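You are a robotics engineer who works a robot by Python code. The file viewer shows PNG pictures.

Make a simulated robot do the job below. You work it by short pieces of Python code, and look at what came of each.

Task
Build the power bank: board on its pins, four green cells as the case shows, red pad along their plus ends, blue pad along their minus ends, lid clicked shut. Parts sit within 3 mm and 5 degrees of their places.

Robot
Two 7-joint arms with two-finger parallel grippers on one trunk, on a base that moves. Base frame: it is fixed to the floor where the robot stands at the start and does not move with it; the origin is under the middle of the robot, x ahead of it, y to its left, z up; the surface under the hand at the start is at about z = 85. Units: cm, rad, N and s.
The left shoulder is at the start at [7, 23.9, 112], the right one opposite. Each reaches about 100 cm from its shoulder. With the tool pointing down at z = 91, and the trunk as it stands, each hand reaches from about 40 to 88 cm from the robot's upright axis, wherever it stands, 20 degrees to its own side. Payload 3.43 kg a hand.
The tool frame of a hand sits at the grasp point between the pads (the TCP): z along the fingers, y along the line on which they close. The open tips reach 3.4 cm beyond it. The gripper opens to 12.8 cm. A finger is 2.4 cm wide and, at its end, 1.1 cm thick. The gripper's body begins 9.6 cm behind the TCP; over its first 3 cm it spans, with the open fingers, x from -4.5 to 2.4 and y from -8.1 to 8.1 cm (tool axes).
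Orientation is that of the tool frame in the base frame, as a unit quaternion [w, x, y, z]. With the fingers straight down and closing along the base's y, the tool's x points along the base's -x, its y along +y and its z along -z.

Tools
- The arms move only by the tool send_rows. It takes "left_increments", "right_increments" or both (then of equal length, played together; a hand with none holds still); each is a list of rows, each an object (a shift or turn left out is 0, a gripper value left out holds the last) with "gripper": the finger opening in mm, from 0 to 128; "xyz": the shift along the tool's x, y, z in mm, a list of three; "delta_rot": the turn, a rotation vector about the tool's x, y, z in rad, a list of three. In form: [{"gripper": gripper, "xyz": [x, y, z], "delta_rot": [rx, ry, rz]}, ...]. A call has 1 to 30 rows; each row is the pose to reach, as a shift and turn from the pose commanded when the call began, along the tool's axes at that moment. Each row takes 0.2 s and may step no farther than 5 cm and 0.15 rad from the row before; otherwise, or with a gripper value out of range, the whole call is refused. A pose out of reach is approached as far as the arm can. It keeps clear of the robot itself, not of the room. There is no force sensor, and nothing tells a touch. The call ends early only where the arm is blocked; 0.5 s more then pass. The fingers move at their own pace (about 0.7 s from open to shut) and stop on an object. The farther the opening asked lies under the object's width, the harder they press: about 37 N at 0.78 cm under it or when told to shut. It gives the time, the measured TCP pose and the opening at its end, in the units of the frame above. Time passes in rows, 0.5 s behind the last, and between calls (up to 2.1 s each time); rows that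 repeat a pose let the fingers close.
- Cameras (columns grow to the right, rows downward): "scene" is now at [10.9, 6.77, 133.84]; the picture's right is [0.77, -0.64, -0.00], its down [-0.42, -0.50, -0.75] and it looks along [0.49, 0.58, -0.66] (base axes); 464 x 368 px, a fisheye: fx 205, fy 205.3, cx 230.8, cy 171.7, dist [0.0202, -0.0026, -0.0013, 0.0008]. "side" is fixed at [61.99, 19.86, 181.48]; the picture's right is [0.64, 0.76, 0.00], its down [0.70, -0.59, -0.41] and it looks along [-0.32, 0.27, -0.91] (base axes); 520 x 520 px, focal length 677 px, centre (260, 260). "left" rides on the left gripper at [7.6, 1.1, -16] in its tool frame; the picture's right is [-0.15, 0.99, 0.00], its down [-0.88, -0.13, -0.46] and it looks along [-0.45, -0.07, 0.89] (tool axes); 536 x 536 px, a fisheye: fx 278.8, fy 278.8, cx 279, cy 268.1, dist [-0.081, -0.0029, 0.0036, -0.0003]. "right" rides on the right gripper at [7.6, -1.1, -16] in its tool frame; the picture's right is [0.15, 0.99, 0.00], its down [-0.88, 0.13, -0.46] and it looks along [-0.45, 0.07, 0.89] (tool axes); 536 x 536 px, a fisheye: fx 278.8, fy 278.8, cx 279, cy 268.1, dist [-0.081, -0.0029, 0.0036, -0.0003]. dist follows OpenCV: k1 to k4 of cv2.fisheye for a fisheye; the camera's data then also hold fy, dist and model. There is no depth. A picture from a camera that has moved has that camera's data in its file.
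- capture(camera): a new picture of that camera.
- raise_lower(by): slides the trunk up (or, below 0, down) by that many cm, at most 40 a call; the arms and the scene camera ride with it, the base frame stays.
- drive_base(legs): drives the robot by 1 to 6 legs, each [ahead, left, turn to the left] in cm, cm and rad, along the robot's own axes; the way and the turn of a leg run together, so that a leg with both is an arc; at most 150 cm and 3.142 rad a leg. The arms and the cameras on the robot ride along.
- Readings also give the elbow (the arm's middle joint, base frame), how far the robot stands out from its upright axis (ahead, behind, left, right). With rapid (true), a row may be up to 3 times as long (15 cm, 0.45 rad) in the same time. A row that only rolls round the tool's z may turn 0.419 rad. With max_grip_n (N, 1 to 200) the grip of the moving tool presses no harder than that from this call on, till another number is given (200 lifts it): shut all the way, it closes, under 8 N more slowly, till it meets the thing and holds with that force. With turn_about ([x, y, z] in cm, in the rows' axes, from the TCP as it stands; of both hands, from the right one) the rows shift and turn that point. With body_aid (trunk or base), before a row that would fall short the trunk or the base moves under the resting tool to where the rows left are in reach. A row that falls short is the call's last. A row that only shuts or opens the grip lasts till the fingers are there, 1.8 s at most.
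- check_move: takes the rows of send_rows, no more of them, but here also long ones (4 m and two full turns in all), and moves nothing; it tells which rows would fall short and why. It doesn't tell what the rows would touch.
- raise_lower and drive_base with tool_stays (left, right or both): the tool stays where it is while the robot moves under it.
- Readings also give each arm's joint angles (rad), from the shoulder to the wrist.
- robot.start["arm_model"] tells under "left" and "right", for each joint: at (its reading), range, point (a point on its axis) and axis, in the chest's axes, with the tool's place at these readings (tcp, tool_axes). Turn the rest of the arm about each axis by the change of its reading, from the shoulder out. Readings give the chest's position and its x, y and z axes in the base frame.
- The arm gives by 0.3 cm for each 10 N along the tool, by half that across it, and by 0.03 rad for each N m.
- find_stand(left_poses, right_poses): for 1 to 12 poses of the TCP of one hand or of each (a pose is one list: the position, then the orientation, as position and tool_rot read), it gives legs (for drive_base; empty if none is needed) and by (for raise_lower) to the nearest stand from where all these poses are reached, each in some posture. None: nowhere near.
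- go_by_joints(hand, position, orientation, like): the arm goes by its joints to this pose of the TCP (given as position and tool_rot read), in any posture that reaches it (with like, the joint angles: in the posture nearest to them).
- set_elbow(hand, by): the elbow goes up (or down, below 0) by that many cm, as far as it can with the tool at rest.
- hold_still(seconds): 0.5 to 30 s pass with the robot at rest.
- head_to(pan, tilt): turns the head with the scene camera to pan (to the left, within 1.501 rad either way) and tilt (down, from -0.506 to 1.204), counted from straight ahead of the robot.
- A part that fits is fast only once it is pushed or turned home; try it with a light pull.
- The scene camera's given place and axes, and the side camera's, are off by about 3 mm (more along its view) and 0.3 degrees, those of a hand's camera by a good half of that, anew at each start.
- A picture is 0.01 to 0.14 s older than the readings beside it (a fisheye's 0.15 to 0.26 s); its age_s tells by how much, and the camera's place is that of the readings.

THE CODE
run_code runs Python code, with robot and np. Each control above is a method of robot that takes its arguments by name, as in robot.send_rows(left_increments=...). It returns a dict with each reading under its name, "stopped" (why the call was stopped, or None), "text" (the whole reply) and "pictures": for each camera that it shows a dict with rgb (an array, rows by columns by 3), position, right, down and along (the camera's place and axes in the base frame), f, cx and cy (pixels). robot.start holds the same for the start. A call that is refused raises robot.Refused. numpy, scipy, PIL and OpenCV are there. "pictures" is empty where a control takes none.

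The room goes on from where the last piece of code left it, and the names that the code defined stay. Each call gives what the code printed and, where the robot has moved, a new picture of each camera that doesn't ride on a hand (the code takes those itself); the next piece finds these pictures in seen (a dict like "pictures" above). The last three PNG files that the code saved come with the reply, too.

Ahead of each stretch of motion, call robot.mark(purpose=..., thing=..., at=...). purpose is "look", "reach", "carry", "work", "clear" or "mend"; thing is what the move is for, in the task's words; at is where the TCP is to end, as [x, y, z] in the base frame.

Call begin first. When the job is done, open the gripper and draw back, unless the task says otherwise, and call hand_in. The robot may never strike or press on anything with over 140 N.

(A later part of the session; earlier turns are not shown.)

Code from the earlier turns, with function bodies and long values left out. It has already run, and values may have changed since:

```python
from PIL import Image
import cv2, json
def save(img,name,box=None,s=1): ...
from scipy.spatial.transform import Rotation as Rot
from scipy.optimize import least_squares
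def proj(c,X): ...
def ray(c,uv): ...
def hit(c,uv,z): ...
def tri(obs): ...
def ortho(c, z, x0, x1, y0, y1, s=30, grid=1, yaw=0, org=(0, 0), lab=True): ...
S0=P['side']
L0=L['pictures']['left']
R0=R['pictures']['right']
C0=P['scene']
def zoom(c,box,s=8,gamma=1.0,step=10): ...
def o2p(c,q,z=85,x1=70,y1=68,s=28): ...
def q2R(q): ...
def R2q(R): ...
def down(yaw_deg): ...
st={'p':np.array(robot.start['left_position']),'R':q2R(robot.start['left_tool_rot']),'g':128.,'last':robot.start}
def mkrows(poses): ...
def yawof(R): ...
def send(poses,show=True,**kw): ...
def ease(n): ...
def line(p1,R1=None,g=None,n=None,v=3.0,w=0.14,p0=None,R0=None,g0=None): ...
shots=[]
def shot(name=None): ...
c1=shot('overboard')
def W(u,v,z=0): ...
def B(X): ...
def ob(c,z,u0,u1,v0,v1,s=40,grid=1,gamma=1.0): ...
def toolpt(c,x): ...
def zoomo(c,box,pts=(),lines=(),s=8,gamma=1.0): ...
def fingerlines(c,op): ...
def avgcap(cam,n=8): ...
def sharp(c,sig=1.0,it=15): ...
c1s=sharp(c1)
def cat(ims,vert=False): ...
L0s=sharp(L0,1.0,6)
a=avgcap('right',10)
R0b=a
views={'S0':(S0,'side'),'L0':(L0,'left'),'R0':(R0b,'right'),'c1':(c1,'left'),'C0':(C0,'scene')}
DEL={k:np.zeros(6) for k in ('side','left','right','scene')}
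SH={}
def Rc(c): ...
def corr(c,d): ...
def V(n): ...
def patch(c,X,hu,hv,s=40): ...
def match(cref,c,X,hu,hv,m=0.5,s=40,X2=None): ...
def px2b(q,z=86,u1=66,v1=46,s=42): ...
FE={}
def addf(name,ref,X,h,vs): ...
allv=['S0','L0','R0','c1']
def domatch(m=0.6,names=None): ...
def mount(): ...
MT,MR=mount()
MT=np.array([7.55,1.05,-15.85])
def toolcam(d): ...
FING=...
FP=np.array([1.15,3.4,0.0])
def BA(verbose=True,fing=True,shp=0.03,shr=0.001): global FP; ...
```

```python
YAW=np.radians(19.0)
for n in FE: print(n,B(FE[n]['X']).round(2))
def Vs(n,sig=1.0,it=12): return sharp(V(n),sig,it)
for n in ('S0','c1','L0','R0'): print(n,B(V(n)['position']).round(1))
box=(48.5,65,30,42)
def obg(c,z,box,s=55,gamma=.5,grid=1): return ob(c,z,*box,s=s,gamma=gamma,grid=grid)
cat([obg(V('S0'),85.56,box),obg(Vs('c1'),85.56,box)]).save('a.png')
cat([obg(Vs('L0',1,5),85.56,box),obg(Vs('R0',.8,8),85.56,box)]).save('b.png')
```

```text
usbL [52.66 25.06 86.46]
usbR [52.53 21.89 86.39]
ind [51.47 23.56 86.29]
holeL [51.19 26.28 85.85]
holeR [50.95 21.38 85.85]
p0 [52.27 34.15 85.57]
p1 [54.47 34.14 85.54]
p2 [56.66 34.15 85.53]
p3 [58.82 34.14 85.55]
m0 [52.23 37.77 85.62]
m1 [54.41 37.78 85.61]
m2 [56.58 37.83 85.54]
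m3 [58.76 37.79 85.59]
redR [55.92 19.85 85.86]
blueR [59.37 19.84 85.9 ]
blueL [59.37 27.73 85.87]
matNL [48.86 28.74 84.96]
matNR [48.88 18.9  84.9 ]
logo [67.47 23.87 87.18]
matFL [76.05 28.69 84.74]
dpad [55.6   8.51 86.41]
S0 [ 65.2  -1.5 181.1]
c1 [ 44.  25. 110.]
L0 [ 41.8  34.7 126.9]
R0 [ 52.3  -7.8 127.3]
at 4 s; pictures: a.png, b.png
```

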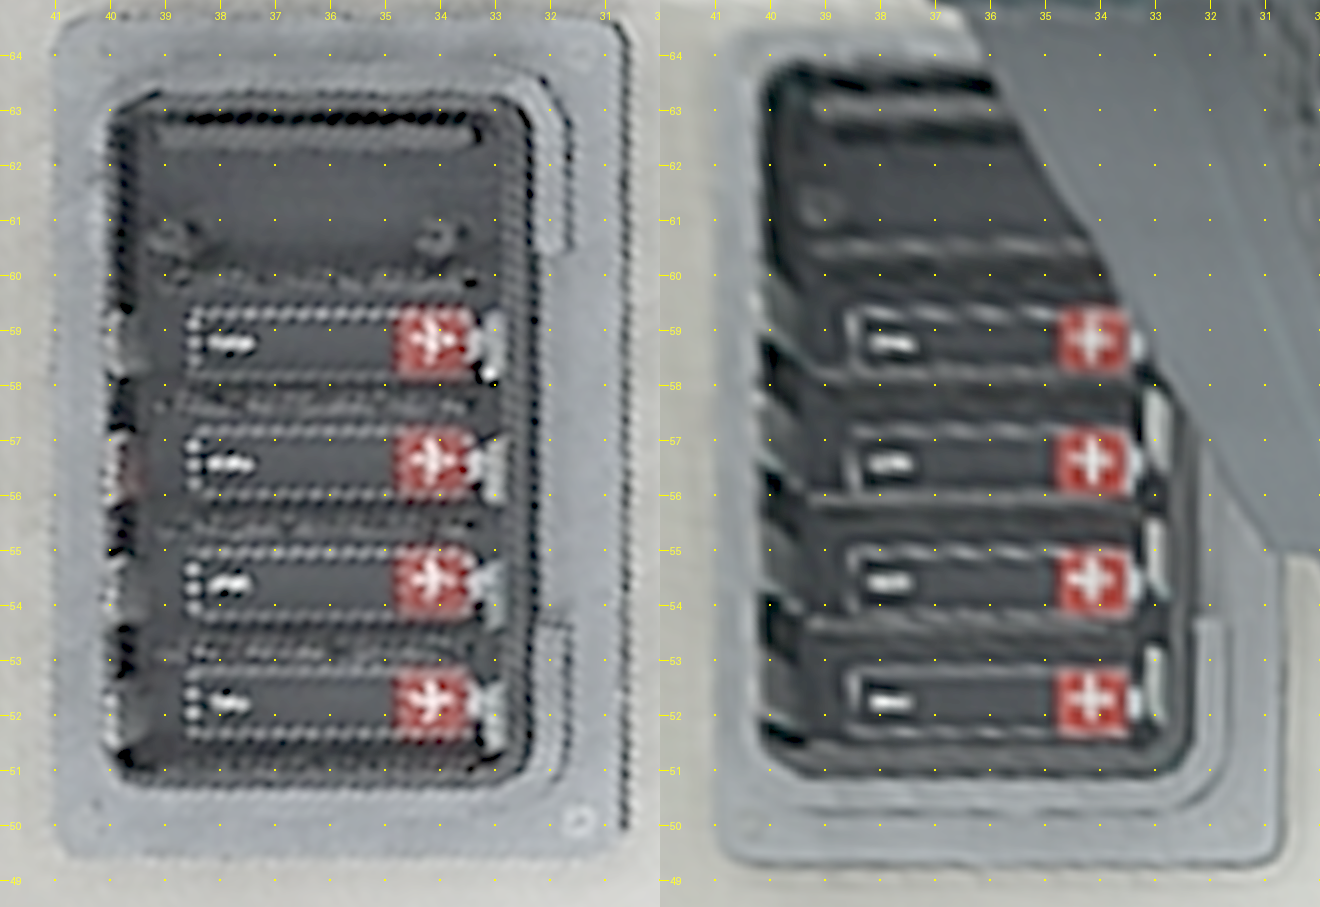

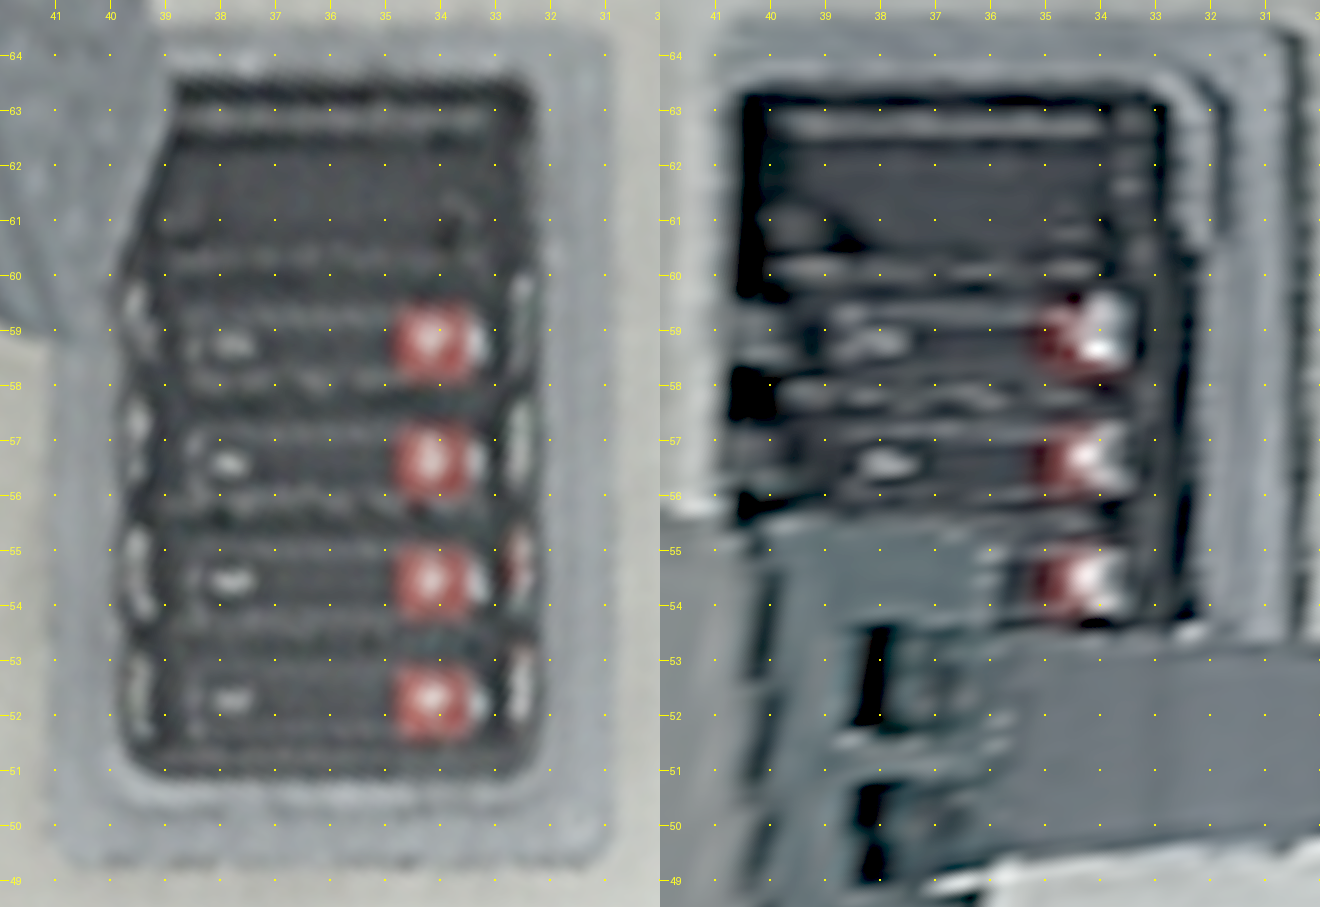

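```python
def tool_from_cam(c,sh=None):
    cc=corr(c,sh) if sh is not None else c
    R=Rc(cc)*MR.inv(); return np.asarray(cc['position'])-R.apply(MT),R
def look(name,n=8,add=True):
    c=avgcap('left',n); c['tp']=st['p'].copy(); c['tR']=st['R']; c['name']=name; c['open']=st['last']['left_opening']; c['cp']=st['cp'].copy(); c['cR']=st['cR']
    shots.append(c)
    if add: views[name]=(c,'left')
    p,R=tool_from_cam(c)
    print(name,'cam-tool',B(p).round(2),yawof(R).round(2),'| read',B(c['tp']).round(2),yawof(c['tR']).round(2),'| cmd',B(c['cp']).round(2),yawof(c['cR']).round(2))
    return c
for c in (L0,c1):
    p,R=tool_from_cam(c); print(p.round(2),yawof(R).round(2),c['tp'],yawof(c['tR']).round(2))
print(st['cp'],yawof(st['cR']))
```

```text
[ 36.    45.14 110.94] [ 0.03  0.13 -0.1 ] [ 35.86  45.18 110.97] [-0.    0.23 -0.11]
[41.28 39.11 94.08] [17.8  -0.1  -0.28] [41.27 39.19 94.07] [17.83 -0.19 -0.26]
[41.3 39.3 94. ] [18.  0.  0.]
at 4 s; pictures: none, as the robot has not moved
```

```python
c1['cp']=st['cp'].copy(); c1['cR']=st['cR']
OFF={'p':np.zeros(3),'R':Rot.identity()}
def setoff(c,wcam=0.7,rot=True):
    p,R=tool_from_cam(c,SH.get(c['name']))
    p=wcam*p+(1-wcam)*c['tp']; R=Rot.concatenate([R,c['tR']]).mean([wcam,1-wcam])
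    OFF['p']=p-c['cp']
    if rot: OFF['R']=R*c['cR'].inv()
    print('OFF',B(OFF['p']).round(2),OFF['R'].as_rotvec(degrees=True).round(2))
def T(u,v,z,yaw,R=None):
    R=down(19+yaw) if R is None else R
    return W(u,v,z)-OFF['p'], OFF['R'].inv()*R
setoff(c1)
send(line(*T(52.68,23.475,90.4,-2.6),g=56,n=4))
c2=look('c2')
cc=Vs('c2')
zoomo(cc,(215,195,345,300),lines=[],s=9,gamma=.8).save('a.png')
cat([obg(cc,85.56,(48.5,65,30,42)),ob(cc,86.42,48.5,58,18.5,29,s=55)]).save('b.png')
```

```text
OFF [-0.08 -0.15  0.08] [-0.22 -0.2  -0.19]
t 5.3 stopped None p [42.12 39.39 90.34] err [-0.07 -0.12  0.02] ypr [16.91 -0.16  0.32] open 5.55 j [1.967, 1.323, -1.965, 2.311, 1.625, -1.506, 1.26]
c2 cam-tool [52.63 23.42 90.46] [16.72 -0.23  0.48] | read [52.65 23.53 90.34] [16.91 -0.16  0.32] | cmd [52.76 23.62 90.32] [16.59  0.13  0.27]
at 5 s; pictures: scene, side, a.png, b.png
```

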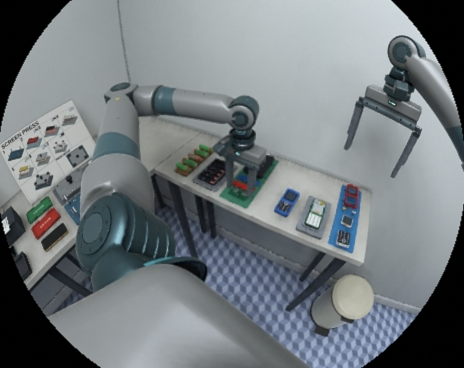

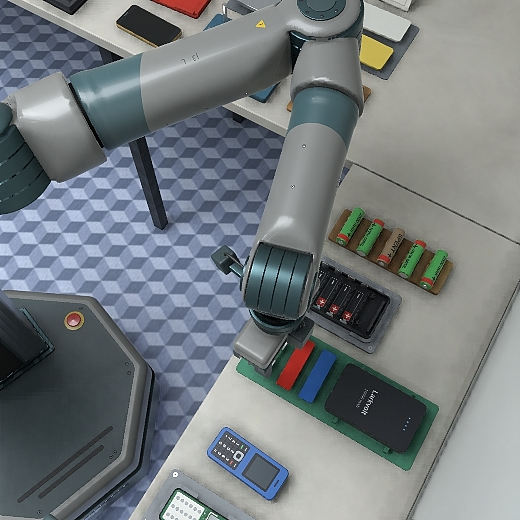

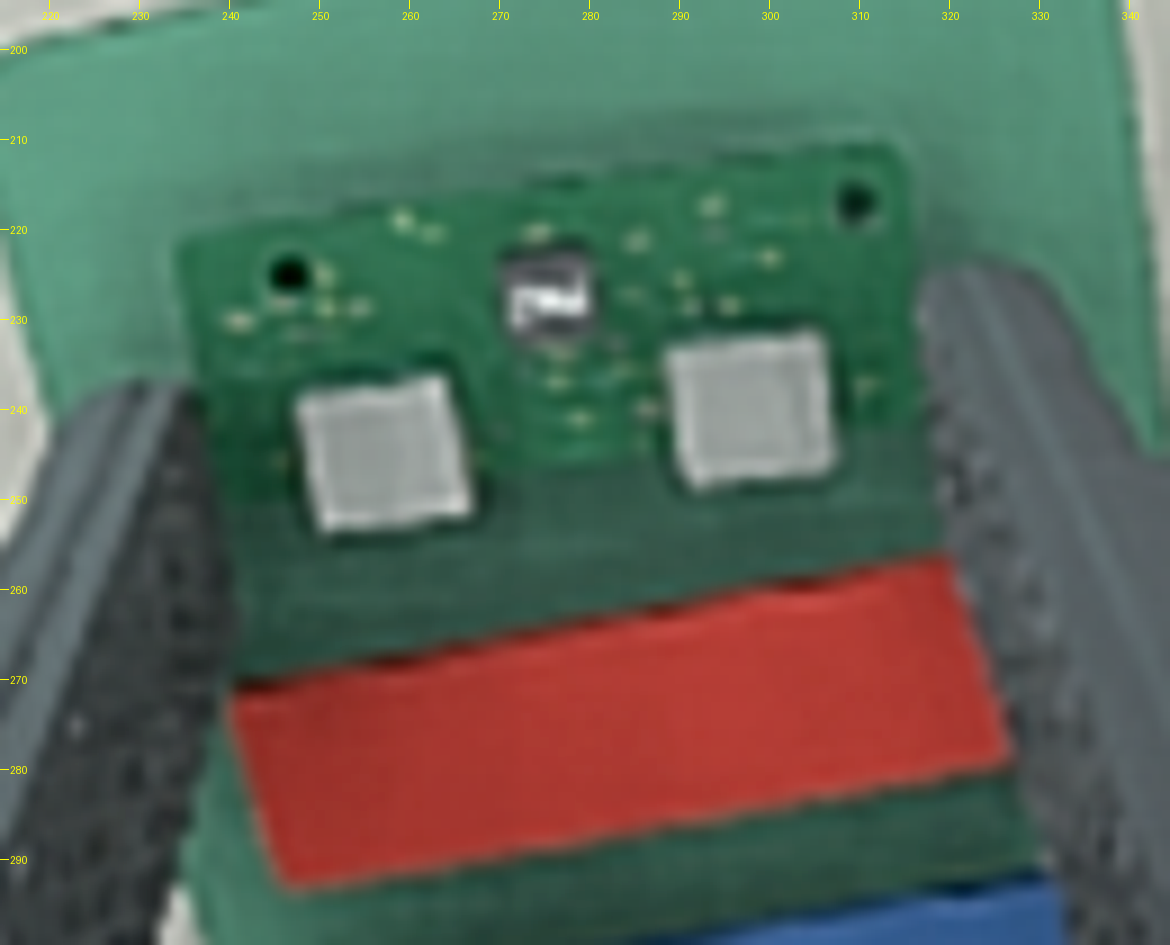

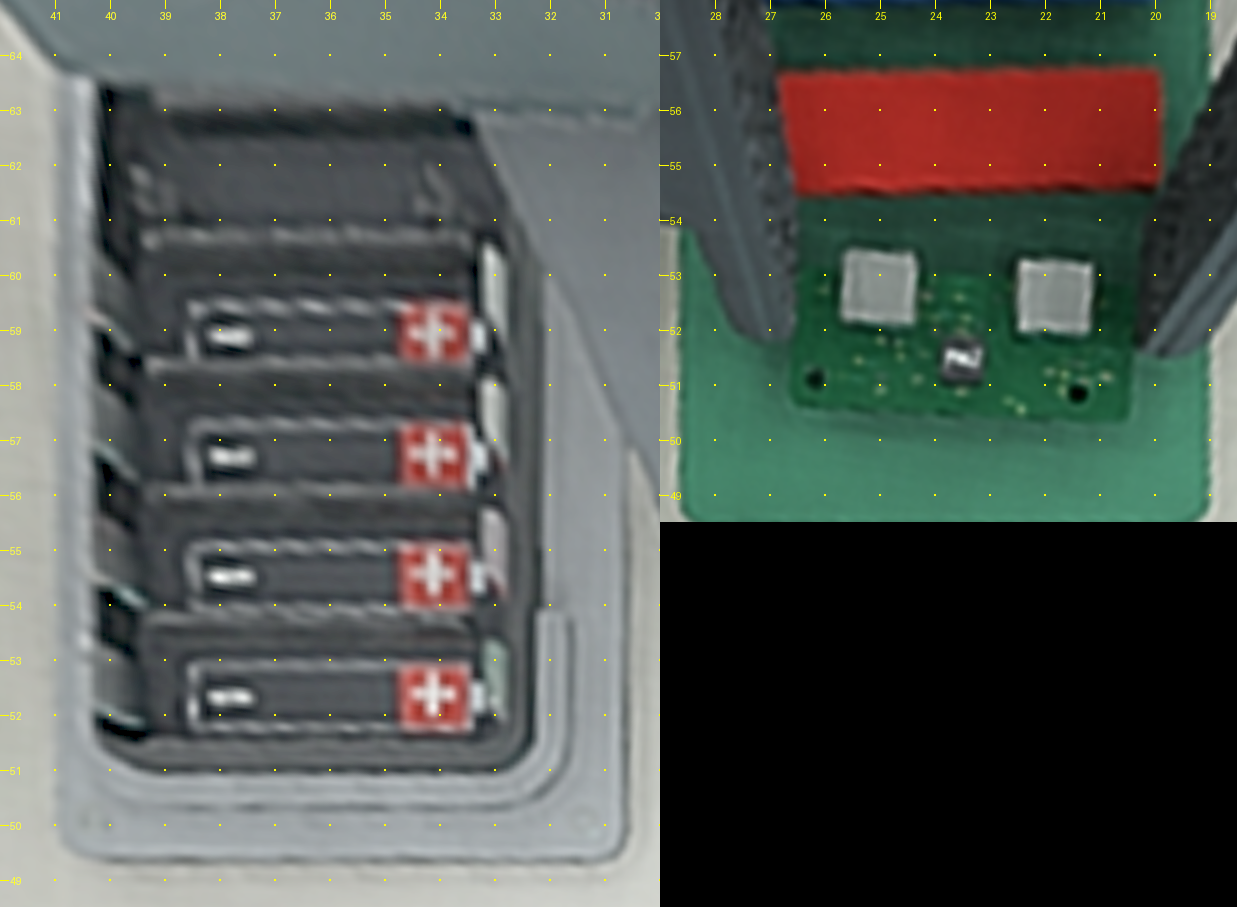

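```python
def BA(verbose=True,sp=0.05,sr=0.0016):
    global FP
    names=[n for n,f in FE.items() if len(f['obs'])>=2]; cams=list(DEL); sv=[n for n,(c,k) in views.items() if k=='left']
    def unpack(x):
        D={k:x[6*i:6*i+6] for i,k in enumerate(cams)}; o=6*len(cams)
        S={n:x[o+6*i:o+6*i+6] for i,n in enumerate(sv)}; o+=6*len(sv)
        return D,S,x[o:o+3],x[o+3:].reshape(-1,3)
    byv={v:[(i,FE[n]['obs'][v]) for i,n in enumerate(names) if v in FE[n]['obs']] for v in views}
    pri={n:tool_from_cam(views[n][0]) for n in sv}
    def res(x):
        D,S,fp,X=unpack(x); r=[]
        for v,l in byv.items():
            if not l: continue
            c=corr(views[v][0],D[views[v][1]]+S.get(v,0))
            r.append(((proj(c,X[[i for i,_ in l]])-np.array([u for _,u in l]))/0.22).ravel())
        tc=toolcam(D['left'])
        r.append(((proj(tc,[[sx*fp[0],sy*(op/2+fp[2]),fp[1]] for op,sy,sx,uv in FING])-np.array([f[3] for f in FING]))/0.6).ravel())
        r.append((fp-[1.15,3.4,0])/[.1,.05,.03])
        for k in cams: r.append(D[k]/(np.array([.18,.18,.25,.0032,.0032,.0032]) if k in('left','right') else np.array([.3,.3,.6,.0052,.0052,.0052])))
        for n in sv:
            c=views[n][0]; p,R=tool_from_cam(c,S[n])
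            r+= [(p-pri[n][0])/sp,(R*pri[n][1].inv()).as_rotvec()/sr,(p-c['tp'])/(sp*1.5),(R*c['tR'].inv()).as_rotvec()/(sr*1.5)]
        return np.concatenate(r)
    x0=np.concatenate([DEL[k] for k in cams]+[SH.get(n,np.zeros(6)) for n in sv]+[FP]+[FE[n]['X'] for n in names])
    s=least_squares(res,x0,loss='soft_l1',f_scale=2.0,x_scale='jac',max_nfev=25)
    D,S,fp,X=unpack(s.x); DEL.update(D); SH.update(S); FP=fp
    cov=np.linalg.pinv(s.jac.T@s.jac); sd=np.sqrt(np.diag(cov)); Ds,Ss,fs,Xs=unpack(sd)
    for n,x in zip(names,X): FE[n]['X']=x
    if verbose:
        print('left',D['left'].round(4),Ds['left'].round(4),'fp',fp.round(3))
        for n in sv[-5:]:
            c=views[n][0]; p,R=tool_from_cam(c,S[n]); print(n,B(p).round(2),yawof(R).round(2),'vs cam',B(p-pri[n][0]).round(2),(R*pri[n][1].inv()).as_rotvec(degrees=True).round(2),'vs read',B(p-c['tp']).round(2),(R*c['tR'].inv()).as_rotvec(degrees=True).round(2))
        for n,x,e in zip(names,X,Xs):
            if verbose is True or n in verbose: print(n,B(x).round(2),e.round(2),len(FE[n]['obs']),'maxres',max(np.abs(proj(V(v),x)-uv).max() for v,uv in FE[n]['obs'].items()).round(2))
def addobs(view,names,m=0.4,thr=0.75,ref=None):
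    out={}
    for n in names:
        f=FE[n]; rf=f['ref']; X=hit(V(rf),f['uv'],f['X'][2])
        uv,q=match(V(rf),V(view),X,*f['h'],m=m); out[n]=round(float(q),2)
        if q>thr: f['obs'][view]=uv
    print(view,out)
CASEF=['p0','p1','p2','p3','m0','m1','m2','m3']
addobs('c2',['usbL','usbR','ind','holeL','holeR','matNL','matNR','dpad']+CASEF)
FING+= [(5.55,-1,1,(236.3,236.6)),(5.55,1,1,(315.8,224.8))]
BA()
```

```text
c2 {'usbL': 0.99, 'usbR': 0.98, 'ind': 0.95, 'holeL': 0.92, 'holeR': 0.96, 'matNL': 1.0, 'matNR': 1.0, 'dpad': 0.99, 'p0': 0.99, 'p1': 0.98, 'p2': 0.98, 'p3': 0.97, 'm0': 0.97, 'm1': 0.97, 'm2': 0.96, 'm3': 0.97}
left [ 0.1051 -0.2384 -0.3116  0.0017  0.0012 -0.0007] [0.0483 0.0567 0.1305 0.0023 0.002  0.002 ] fp [1.169 3.396 0.053]
L0 [ 48.66  30.98 110.96] [ 0.01  0.16 -0.1 ] vs cam [-0.07  0.02  0.02] [-0.    0.03 -0.02] vs read [ 0.05 -0.06 -0.01] [ 0.02 -0.07  0.01]
c1 [51.82 23.54 94.07] [17.81 -0.14 -0.25] vs cam [ 0.05 -0.   -0.01] [ 0.04 -0.04  0.01] vs read [ 0.04 -0.08  0.  ] [-0.    0.05 -0.02]
c2 [52.6  23.48 90.42] [16.76 -0.18  0.41] vs cam [-0.03  0.06 -0.04] [-0.08  0.02  0.04] vs read [-0.05 -0.05  0.08] [ 0.09  0.01 -0.15]
usbL [52.69 25.06 86.5 ] [0.07 0.04 0.16] 4 maxres 0.15
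usbR [52.56 21.9  86.43] [0.07 0.04 0.16] 5 maxres 0.44
ind [51.5  23.58 86.32] [0.07 0.04 0.16] 5 maxres 0.89
holeL [51.22 26.29 85.9 ] [0.07 0.04 0.16] 4 maxres 0.18
holeR [50.98 21.38 85.89] [0.07 0.04 0.16] 4 maxres 0.12
p0 [52.3  34.17 85.61] [0.07 0.05 0.16] 4 maxres 0.04
p1 [54.5  34.15 85.6 ] [0.07 0.05 0.16] 4 maxres 0.09
p2 [56.69 34.16 85.61] [0.07 0.06 0.16] 4 maxres 0.11
p3 [58.86 34.16 85.62] [0.08 0.06 0.16] 4 maxres 0.19
m0 [52.26 37.79 85.64] [0.07 0.06 0.16] 4 maxres 0.17
m1 [54.44 37.8  85.66] [0.07 0.06 0.16] 4 maxres 0.11
m2 [56.61 37.85 85.61] [0.07 0.06 0.16] 5 maxres 0.26
m3 [58.79 37.81 85.65] [0.08 0.06 0.16] 5 maxres 0.45
redR [55.95 19.85 85.9 ] [0.07 0.04 0.16] 4 maxres 0.13
blueR [59.41 19.84 85.95] [0.08 0.05 0.16] 4 maxres 0.49
blueL [59.4  27.74 85.93] [0.08 0.05 0.16] 4 maxres 0.63
matNL [48.88 28.74 84.98] [0.06 0.04 0.17] 5 maxres 0.35
matNR [48.91 18.9  84.93] [0.07 0.04 0.16] 5 maxres 0.19
logo [67.51 23.87 87.26] [0.09 0.06 0.16] 3 maxres 0.15
matFL [76.09 28.69 84.86] [0.11 0.08 0.18] 2 maxres 0.35
dpad [55.63  8.51 86.43] [0.08 0.06 0.16] 4 maxres 0.16
at 5 s; pictures: none, as the robot has not moved
```

```python
setoff(c2,1.0)
p,R=T(52.70,23.48,89.43,-2.65)
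send(line(p,R,n=3)+[(p,R,37)],max_grip_n=25)
c3=look('c3',add=False)
cc=sharp(corr(c3,DEL['left']))
zoomo(cc,(215,195,345,300),lines=[],s=9,gamma=.8).save('a.png')
```

```text
OFF [-0.15 -0.14  0.1 ] [ 0.23 -0.26  0.17]
t 7.2 stopped None p [42.31 39.36 89.38] err [ 0.03 -0.18  0.05] ypr [16.21  0.24 -0.08] open 4.41 j [1.944, 1.325, -1.97, 2.3, 1.614, -1.484, 1.239]
c3 cam-tool [52.76 23.47 89.45] [16.13  0.29 -0.17] | read [52.82 23.44 89.38] [16.21  0.24 -0.08] | cmd [52.85 23.62 89.33] [16.18  0.31 -0.14]
at 7 s; pictures: scene, side, a.png
```

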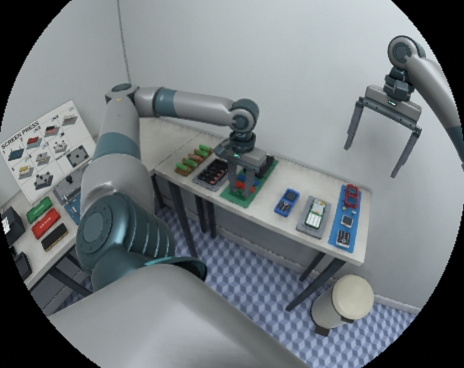

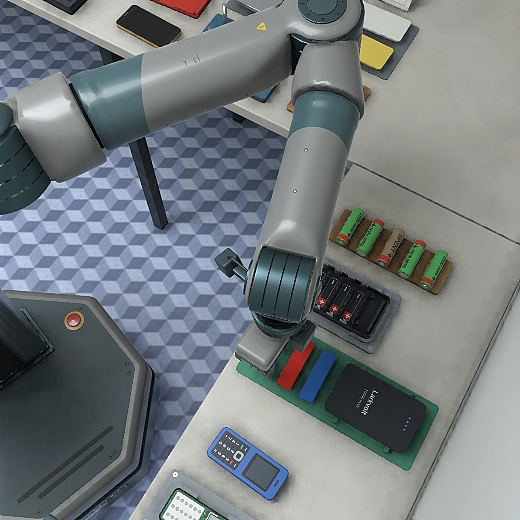

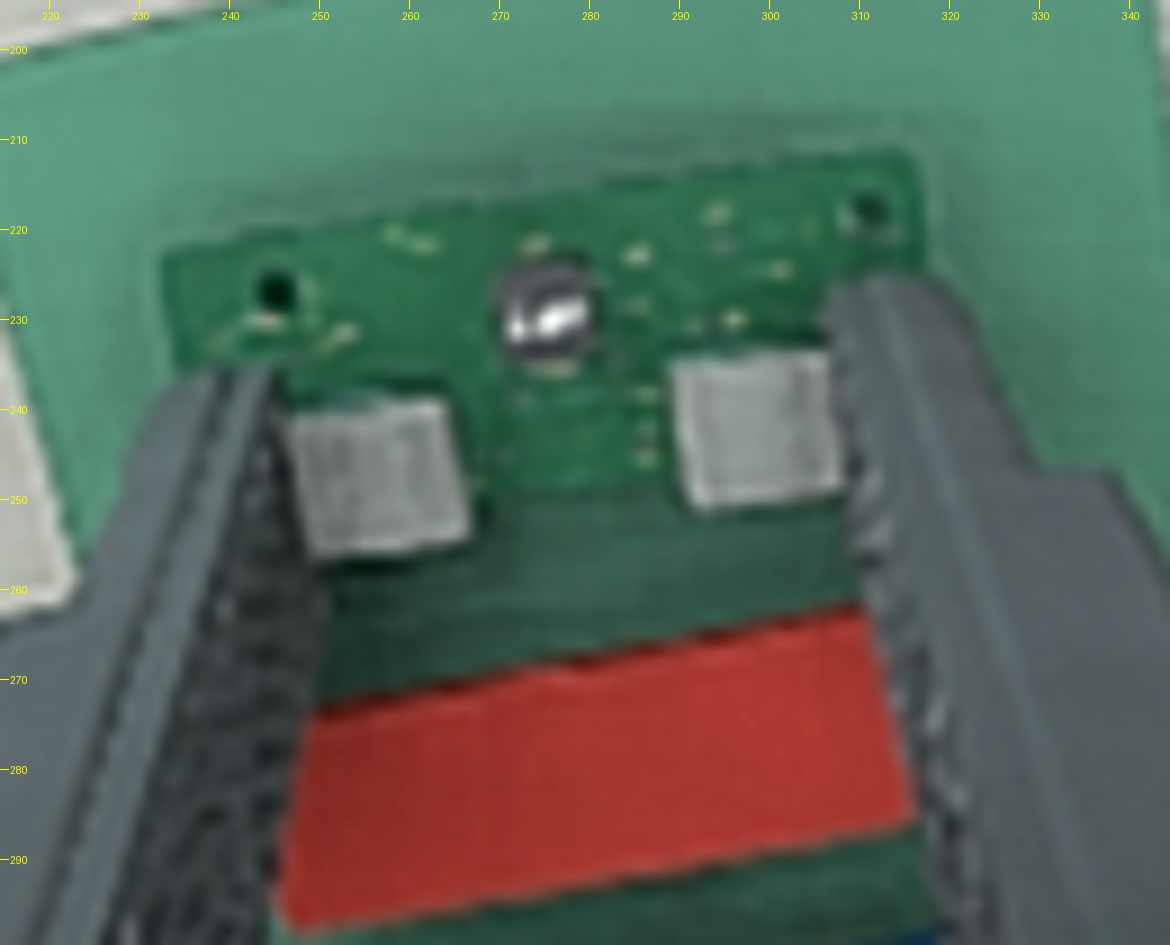

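```python
from scipy.special import comb
def bez(pts,R1=None,g=None,n=None,v=3.2,w=0.14,r0=0.0,r1=1.0,g0s=0.0,g1s=1.0,rv=None,p0=None,R0=None):
    P_=np.array([st['cp'] if p0 is None else p0]+[np.asarray(p,float) for p in pts]); k=len(P_)-1
    t=np.linspace(0,1,400); C=sum(comb(k,i)*((1-t)**(k-i)*t**i)[:,None]*P_[i] for i in range(k+1))
    L_=np.concatenate([[0],np.cumsum(np.linalg.norm(np.diff(C,axis=0),axis=1))])
    R0=st['cR'] if R0 is None else R0; R1=R0 if R1 is None else R1
    rv=(R1*R0.inv()).as_rotvec() if rv is None else np.asarray(rv)
    if n is None: n=int(max(3,np.ceil(1.571*max(L_[-1]/v,np.linalg.norm(rv)/w/(r1-r0)))))
    out=[]; g0=st['g']
    sm=lambda x:0.5-0.5*np.cos(np.pi*np.clip(x,0,1))
    for i in range(1,n+1):
        x=i/n; s=sm(x)*L_[-1]; p=np.array([np.interp(s,L_,C[:,j]) for j in range(3)])
        out.append((p,Rot.from_rotvec(rv*sm((x-r0)/(r1-r0)))*R0,None if g is None else g0+(g-g0)*sm((x-g0s)/(g1s-g0s))))
    return out
OFF['R']=Rot.identity(); OFF['p']=W(-0.1,-0.15,0.1)
p,R=T(62.3,36.0,92.6,0)
robot.mark(purpose='carry',thing='board',at=W(62.4,36.0,89.8).round(1).tolist())
path=bez([st['cp']+[0,0,5],p+W(-5,-5,1.5),p],R,r0=0.2)
for q in path: print(B(q[0]).round(2))
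send(path)
c4=look('c4')
cc=Vs('c4')
zoomo(cc,(215,130,345,270),lines=[],s=8,gamma=.55).save('a.png')
obg(cc,86.15,(56,65,30.5,41.5),s=100).save('b.png')
```

```text
[52.87 23.65 89.87]
[53.17 24.14 91.3 ]
[54.2  25.73 92.69]
[55.8  28.08 93.36]
[57.63 30.59 93.46]
[59.44 32.87 93.24]
[60.98 34.66 92.89]
[62.03 35.77 92.61]
[62.4  36.15 92.5 ]
t 9.4 stopped None p [47.21 54.41 92.65] err [-0.02 -0.09  0.15] ypr [19.11 -0.23 -0.04] open 4.41 j [1.908, 1.449, -1.848, 1.915, 1.623, -1.606, 0.794]
c4 cam-tool [62.36 35.88 92.61] [19.08 -0.05 -0.03] | read [62.35 36.08 92.65] [19.11 -0.23 -0.04] | cmd [62.4  36.15 92.5 ] [19.  0.  0.]
at 9 s; pictures: scene, side, a.png, b.png
```

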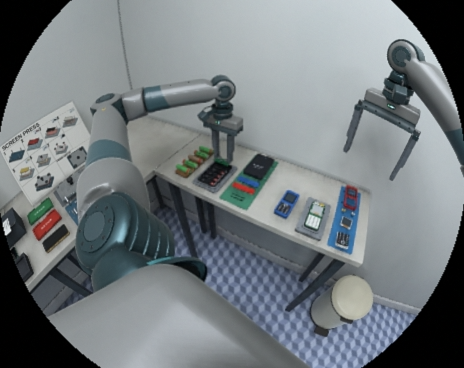

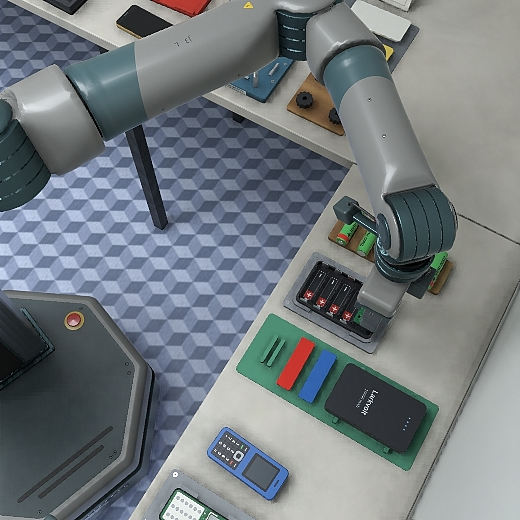

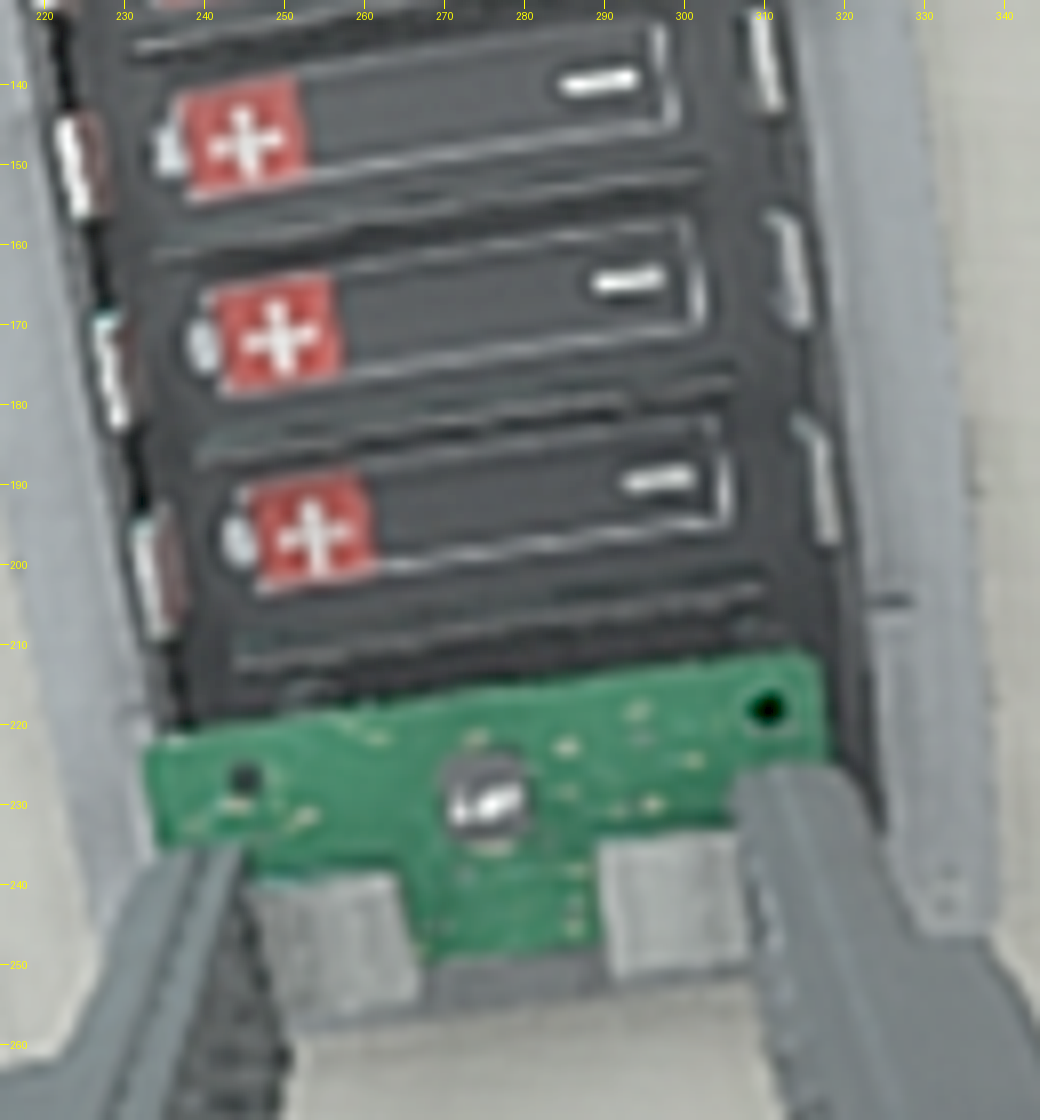

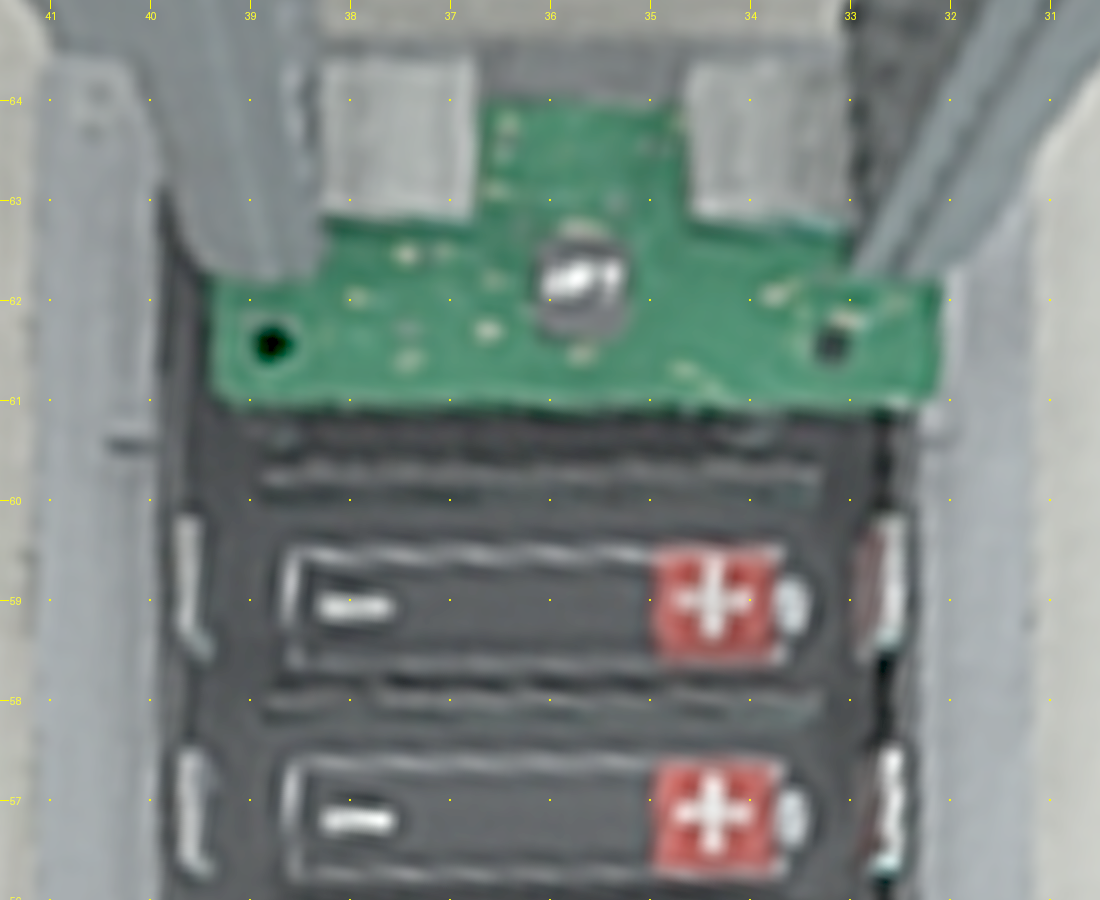

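```python
addobs('c4',CASEF+['matNL','matNR','redR','blueR','blueL'])
FING+= [(4.41,-1,1,(245.0,235.0)),(4.41,1,1,(305.7,226.3))]
BA(CASEF)
def circ(c0,r,n=16): return [c0+W(r*np.cos(a),r*np.sin(a),0) for a in np.linspace(0,2*np.pi,n)]
ims=[]
for n in ('S0','c2','c4'):
    c=V(n) if n=='S0' else Vs(n,1.0,20)
    im=ob(c,86.2,59.3,62.8,32.5,40.3,s=150,gamma=1,grid=.5)
    a=np.asarray(im).astype(float); a=np.clip((a-10)*3.2,0,255).astype(np.uint8); ims.append(Image.fromarray(a))
cat(ims,True).save('a.png')
```

```text
c4 {'p0': 0.98, 'p1': 0.97, 'p2': 0.98, 'p3': 0.97, 'm0': 0.98, 'm1': 0.96, 'm2': 0.95, 'm3': 0.96, 'matNL': 0.99, 'matNR': 1.0, 'redR': 0.94, 'blueR': 0.0, 'blueL': 0.91}
left [ 1.283e-01 -2.189e-01 -3.652e-01  2.700e-03  5.000e-04 -1.000e-04] [0.0443 0.0547 0.1297 0.0022 0.0019 0.0018] fp [1.176 3.404 0.068]
L0 [ 48.7   31.03 111.  ] [ 0.05  0.13 -0.03] vs cam [-0.04  0.07  0.06] [ 0.07 -0.01  0.02] vs read [ 0.08 -0.01  0.03] [ 0.09 -0.1   0.05]
c1 [51.86 23.56 94.04] [17.83 -0.15 -0.26] vs cam [ 0.09  0.01 -0.04] [ 0.03 -0.04  0.03] vs read [ 0.08 -0.06 -0.03] [-0.01  0.04  0.  ]
c2 [52.64 23.49 90.37] [16.78 -0.19  0.39] vs cam [ 0.02  0.07 -0.1 ] [-0.1   0.01  0.06] vs read [-0.   -0.04  0.03] [ 0.07 -0.   -0.13]
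c4 [62.22 35.85 92.65] [18.98 -0.04 -0.07] vs cam [-0.14 -0.03  0.05] [-0.04 -0.01 -0.1 ] vs read [-0.13 -0.23  0.  ] [-0.09  0.17 -0.13]
p0 [52.39 34.26 85.42] [0.06 0.04 0.15] 5 maxres 0.1
p1 [54.6  34.25 85.42] [0.06 0.04 0.15] 5 maxres 0.12
p2 [56.81 34.25 85.42] [0.07 0.04 0.15] 5 maxres 0.11
p3 [58.99 34.25 85.44] [0.07 0.05 0.15] 5 maxres 0.18
m0 [52.34 37.92 85.45] [0.06 0.05 0.15] 5 maxres 0.22
m1 [54.54 37.93 85.46] [0.06 0.05 0.15] 5 maxres 0.16
m2 [56.72 37.95 85.46] [0.07 0.05 0.15] 6 maxres 0.34
m3 [58.93 37.95 85.45] [0.07 0.05 0.15] 6 maxres 0.36
at 9 s; pictures: a.png
```

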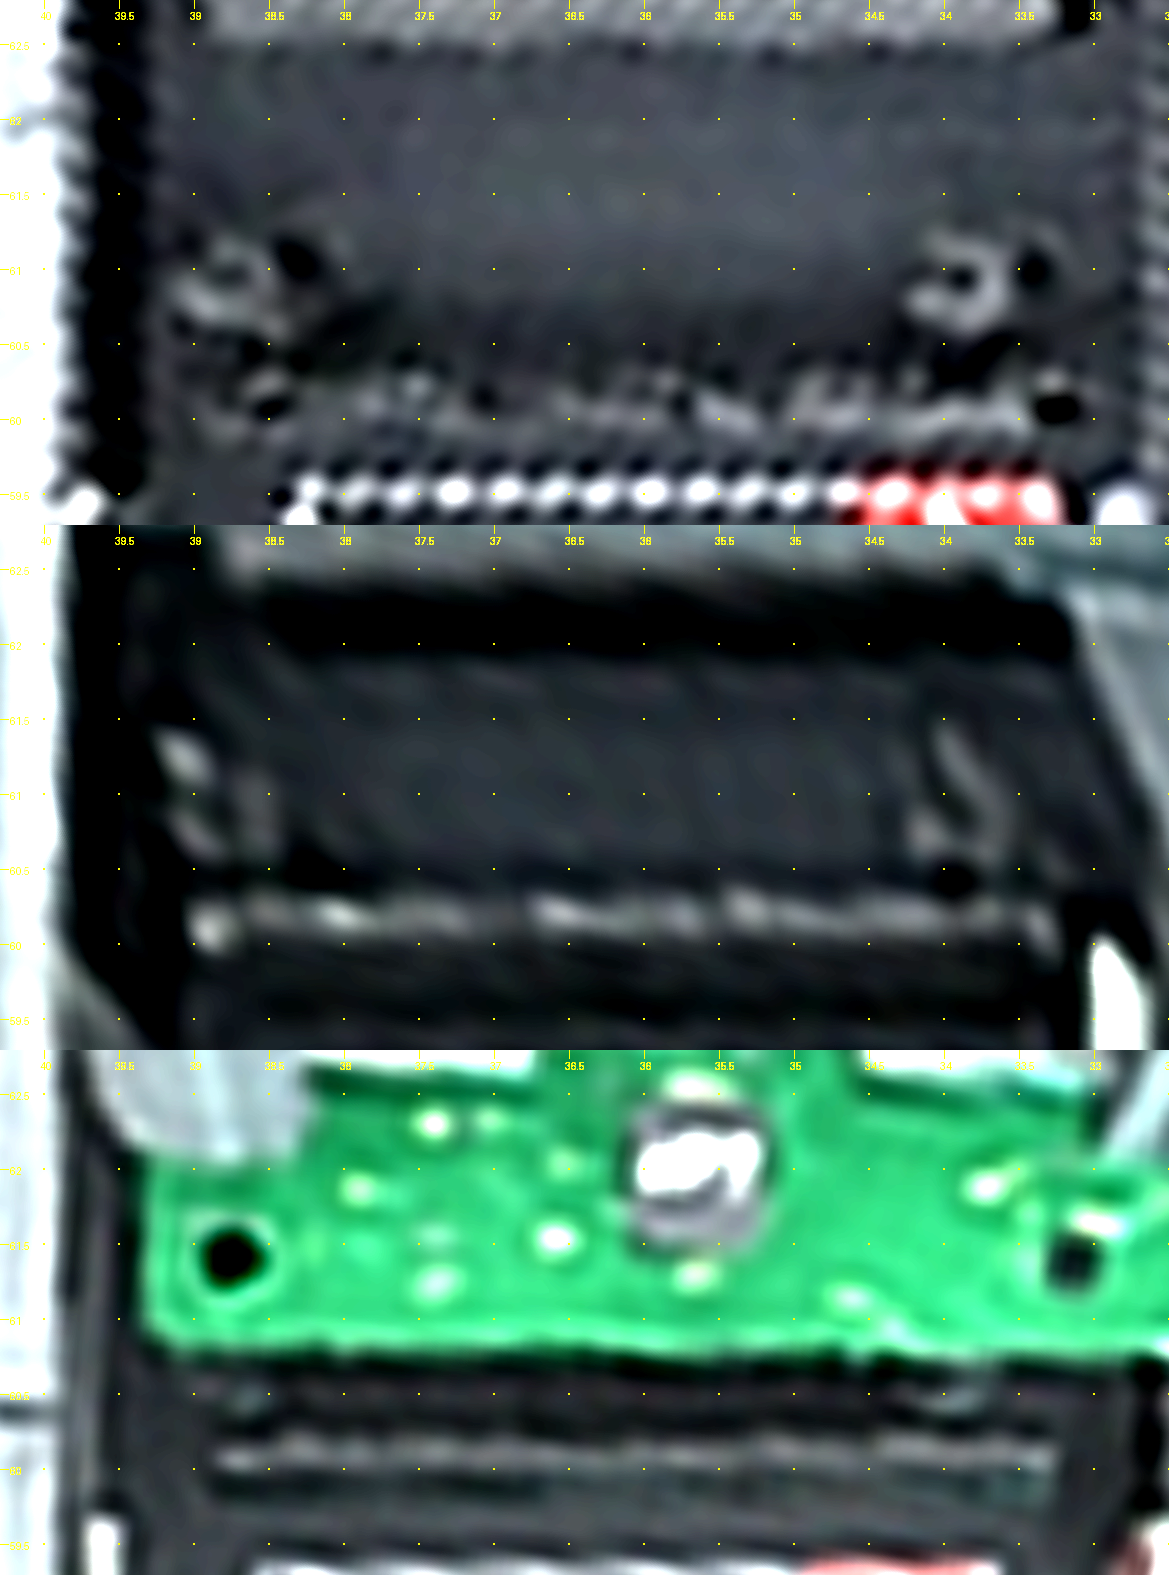

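```python
def tool_true(n): return tool_from_cam(views[n][0],SH[n])
def darkcent(c,uv,r=4):
    g=np.asarray(c['f32'])[...,1]; u,v=uv
    for i in range(4):
        U,Vv=np.meshgrid(np.arange(int(round(u))-r,int(round(u))+r+1),np.arange(int(round(v))-r,int(round(v))+r+1))
        G=g[Vv,U]; m=np.hypot(U-u,Vv-v)<=r-.5; w=np.clip(G.min()+.6*(np.median(G)-G.min())-G,0,None)*m
        u,v=(w*U).sum()/w.sum(),(w*Vv).sum()/w.sum()
    return np.array([u,v])
for n in ('holeL','holeR','usbL','usbR','redR','blueR','blueL','matNL','logo'): print(n,B(FE[n]['X']).round(2))
def holes(n,zt=3.53):
    c=views[n][0]; tc=toolcam(DEL['left']); out=[]
    for uv in ((310.5,218),(245,227)):
        q=darkcent(c,uv); out.append(hit(tc,q,zt)); 
    out=np.array(out); print('holes tool',out.round(3),np.linalg.norm(out[0]-out[1]).round(3)); return out
H=holes('c4')
pins=np.array([W(60.92,38.80,86.30),W(60.92,33.90,86.30)])
def need(n,H):
    p,R=tool_true(n); Hw=p+R.apply(H)
    a=B(Hw[0])-B(Hw[1]); dy=np.degrees(np.arctan2(a[0],a[1]))
    print('holes now',B(Hw[0]).round(2),B(Hw[1]).round(2),'turn',dy.round(2),'tool',B(p).round(2),yawof(R).round(2))
    Rn=down(yawof(R)[0]+dy); pn=pins.mean(0)-Rn.apply(H.mean(0)); print('goal',B(pn).round(2),yawof(Rn).round(2))
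    return p,R,pn,Rn
p,R,pn,Rn=need('c4',H)
```

```text
holeL [51.3  26.33 85.69]
holeR [51.06 21.37 85.68]
usbL [52.78 25.09 86.3 ]
usbR [52.65 21.9  86.23]
redR [56.08 19.84 85.66]
blueR [59.55 19.82 85.75]
blueL [59.55 27.78 85.75]
matNL [48.96 28.82 84.65]
logo [67.72 23.89 87.06]
holes tool [[ 1.725  2.701  3.53 ]
 [ 1.76  -2.186  3.53 ]] 4.887
holes now [60.5  38.55 89.12] [60.46 33.66 89.12] turn 0.42 tool [62.22 35.85 92.65] [18.98 -0.04 -0.07]
goal [62.66 36.1  89.83] [19.4  0.   0. ]
at 9 s; pictures: none, as the robot has not moved
```

```python
H=holes('c4',3.72); p,R,pn,Rn=need('c4',H)
def rel(n,pn,Rn,k=1.0):
    p,R=tool_true(n); c=views[n][0]
    return c['cp']+(pn-p), Rot.from_rotvec(k*(Rn*R.inv()).as_rotvec())*c['cR']
pc,Rcm=rel('c4',pn+[0,0,0.85],Rn)
send(line(pc,Rcm,n=4))
c5=look('c5')
addobs('c5',CASEF+['matNL','matNR','redR','blueL'])
BA(['p0','p3','m0','m3'])
H=holes('c5',3.72); p,R,pn,Rn=need('c5',H)
cc=Vs('c5',1,20)
zoomo(cc,(220,180,335,265),pts=list(pins+[0,0,.4]),s=10,gamma=.55).save('a.png')
```

```text
holes tool [[ 1.665  2.715  3.72 ]
 [ 1.7   -2.219  3.72 ]] 4.934
holes now [60.56 38.56 88.93] [60.52 33.63 88.93] turn 0.42 tool [62.22 35.85 92.65] [18.98 -0.04 -0.07]
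goal [62.6  36.11 90.02] [19.4  0.   0. ]
t 10.5 stopped None p [47.56 54.93 90.96] err [0.05 0.06 0.24] ypr [19.11 -0.32 -0.17] open 4.41 j [1.874, 1.45, -1.859, 1.895, 1.604, -1.566, 0.775]
c5 cam-tool [62.88 36.51 90.92] [19.09 -0.12 -0.05] | read [62.85 36.45 90.96] [19.11 -0.32 -0.17] | cmd [62.78 36.41 90.72] [19.42  0.04  0.07]
c5 {'p0': 0.98, 'p1': 0.97, 'p2': 0.97, 'p3': 0.96, 'm0': 0.97, 'm1': 0.96, 'm2': 0.96, 'm3': 0.96, 'matNL': 0.99, 'matNR': 1.0, 'redR': 0.9, 'blueL': 0.87}
left [ 1.339e-01 -2.140e-01 -3.690e-01  2.900e-03  3.000e-04 -2.000e-04] [0.0421 0.0534 0.1301 0.0021 0.0018 0.0017] fp [1.176 3.405 0.069]
L0 [ 48.7   31.04 111.01] [ 0.05  0.13 -0.01] vs cam [-0.04  0.08  0.06] [ 0.08 -0.01  0.01] vs read [ 0.09 -0.01  0.04] [ 0.1  -0.1   0.05]
c1 [51.86 23.56 94.03] [17.82 -0.14 -0.26] vs cam [ 0.1   0.01 -0.05] [ 0.04 -0.04  0.03] vs read [ 0.08 -0.06 -0.04] [-0.01  0.05 -0.01]
c2 [52.65 23.49 90.36] [16.77 -0.19  0.39] vs cam [ 0.02  0.07 -0.11] [-0.1   0.01  0.06] vs read [-0.   -0.04  0.02] [ 0.07 -0.   -0.13]
c4 [62.24 35.86 92.64] [18.96 -0.05 -0.05] vs cam [-0.13 -0.02  0.03] [-0.02 -0.01 -0.11] vs read [-0.11 -0.22 -0.01] [-0.07  0.17 -0.15]
c5 [62.85 36.49 90.95] [19.13 -0.17 -0.11] vs cam [-0.02 -0.03  0.03] [-0.05 -0.07  0.04] vs read [ 0.    0.04 -0.01] [0.01 0.17 0.01]
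p0 [52.4  34.27 85.38] [0.06 0.03 0.14] 6 maxres 0.1
p3 [59.01 34.26 85.4 ] [0.06 0.04 0.14] 6 maxres 0.19
m0 [52.36 37.94 85.41] [0.06 0.04 0.14] 6 maxres 0.22
m3 [58.95 37.97 85.41] [0.06 0.04 0.15] 7 maxres 0.35
holes tool [[ 1.673  2.716  3.72 ]
 [ 1.703 -2.217  3.72 ]] 4.933
holes now [61.19 39.19 87.22] [61.17 34.26 87.23] turn 0.22 tool [62.85 36.49 90.95] [19.13 -0.17 -0.11]
goal [62.61 36.11 90.02] [19.35  0.    0.  ]
at 11 s; pictures: scene, side, a.png
```

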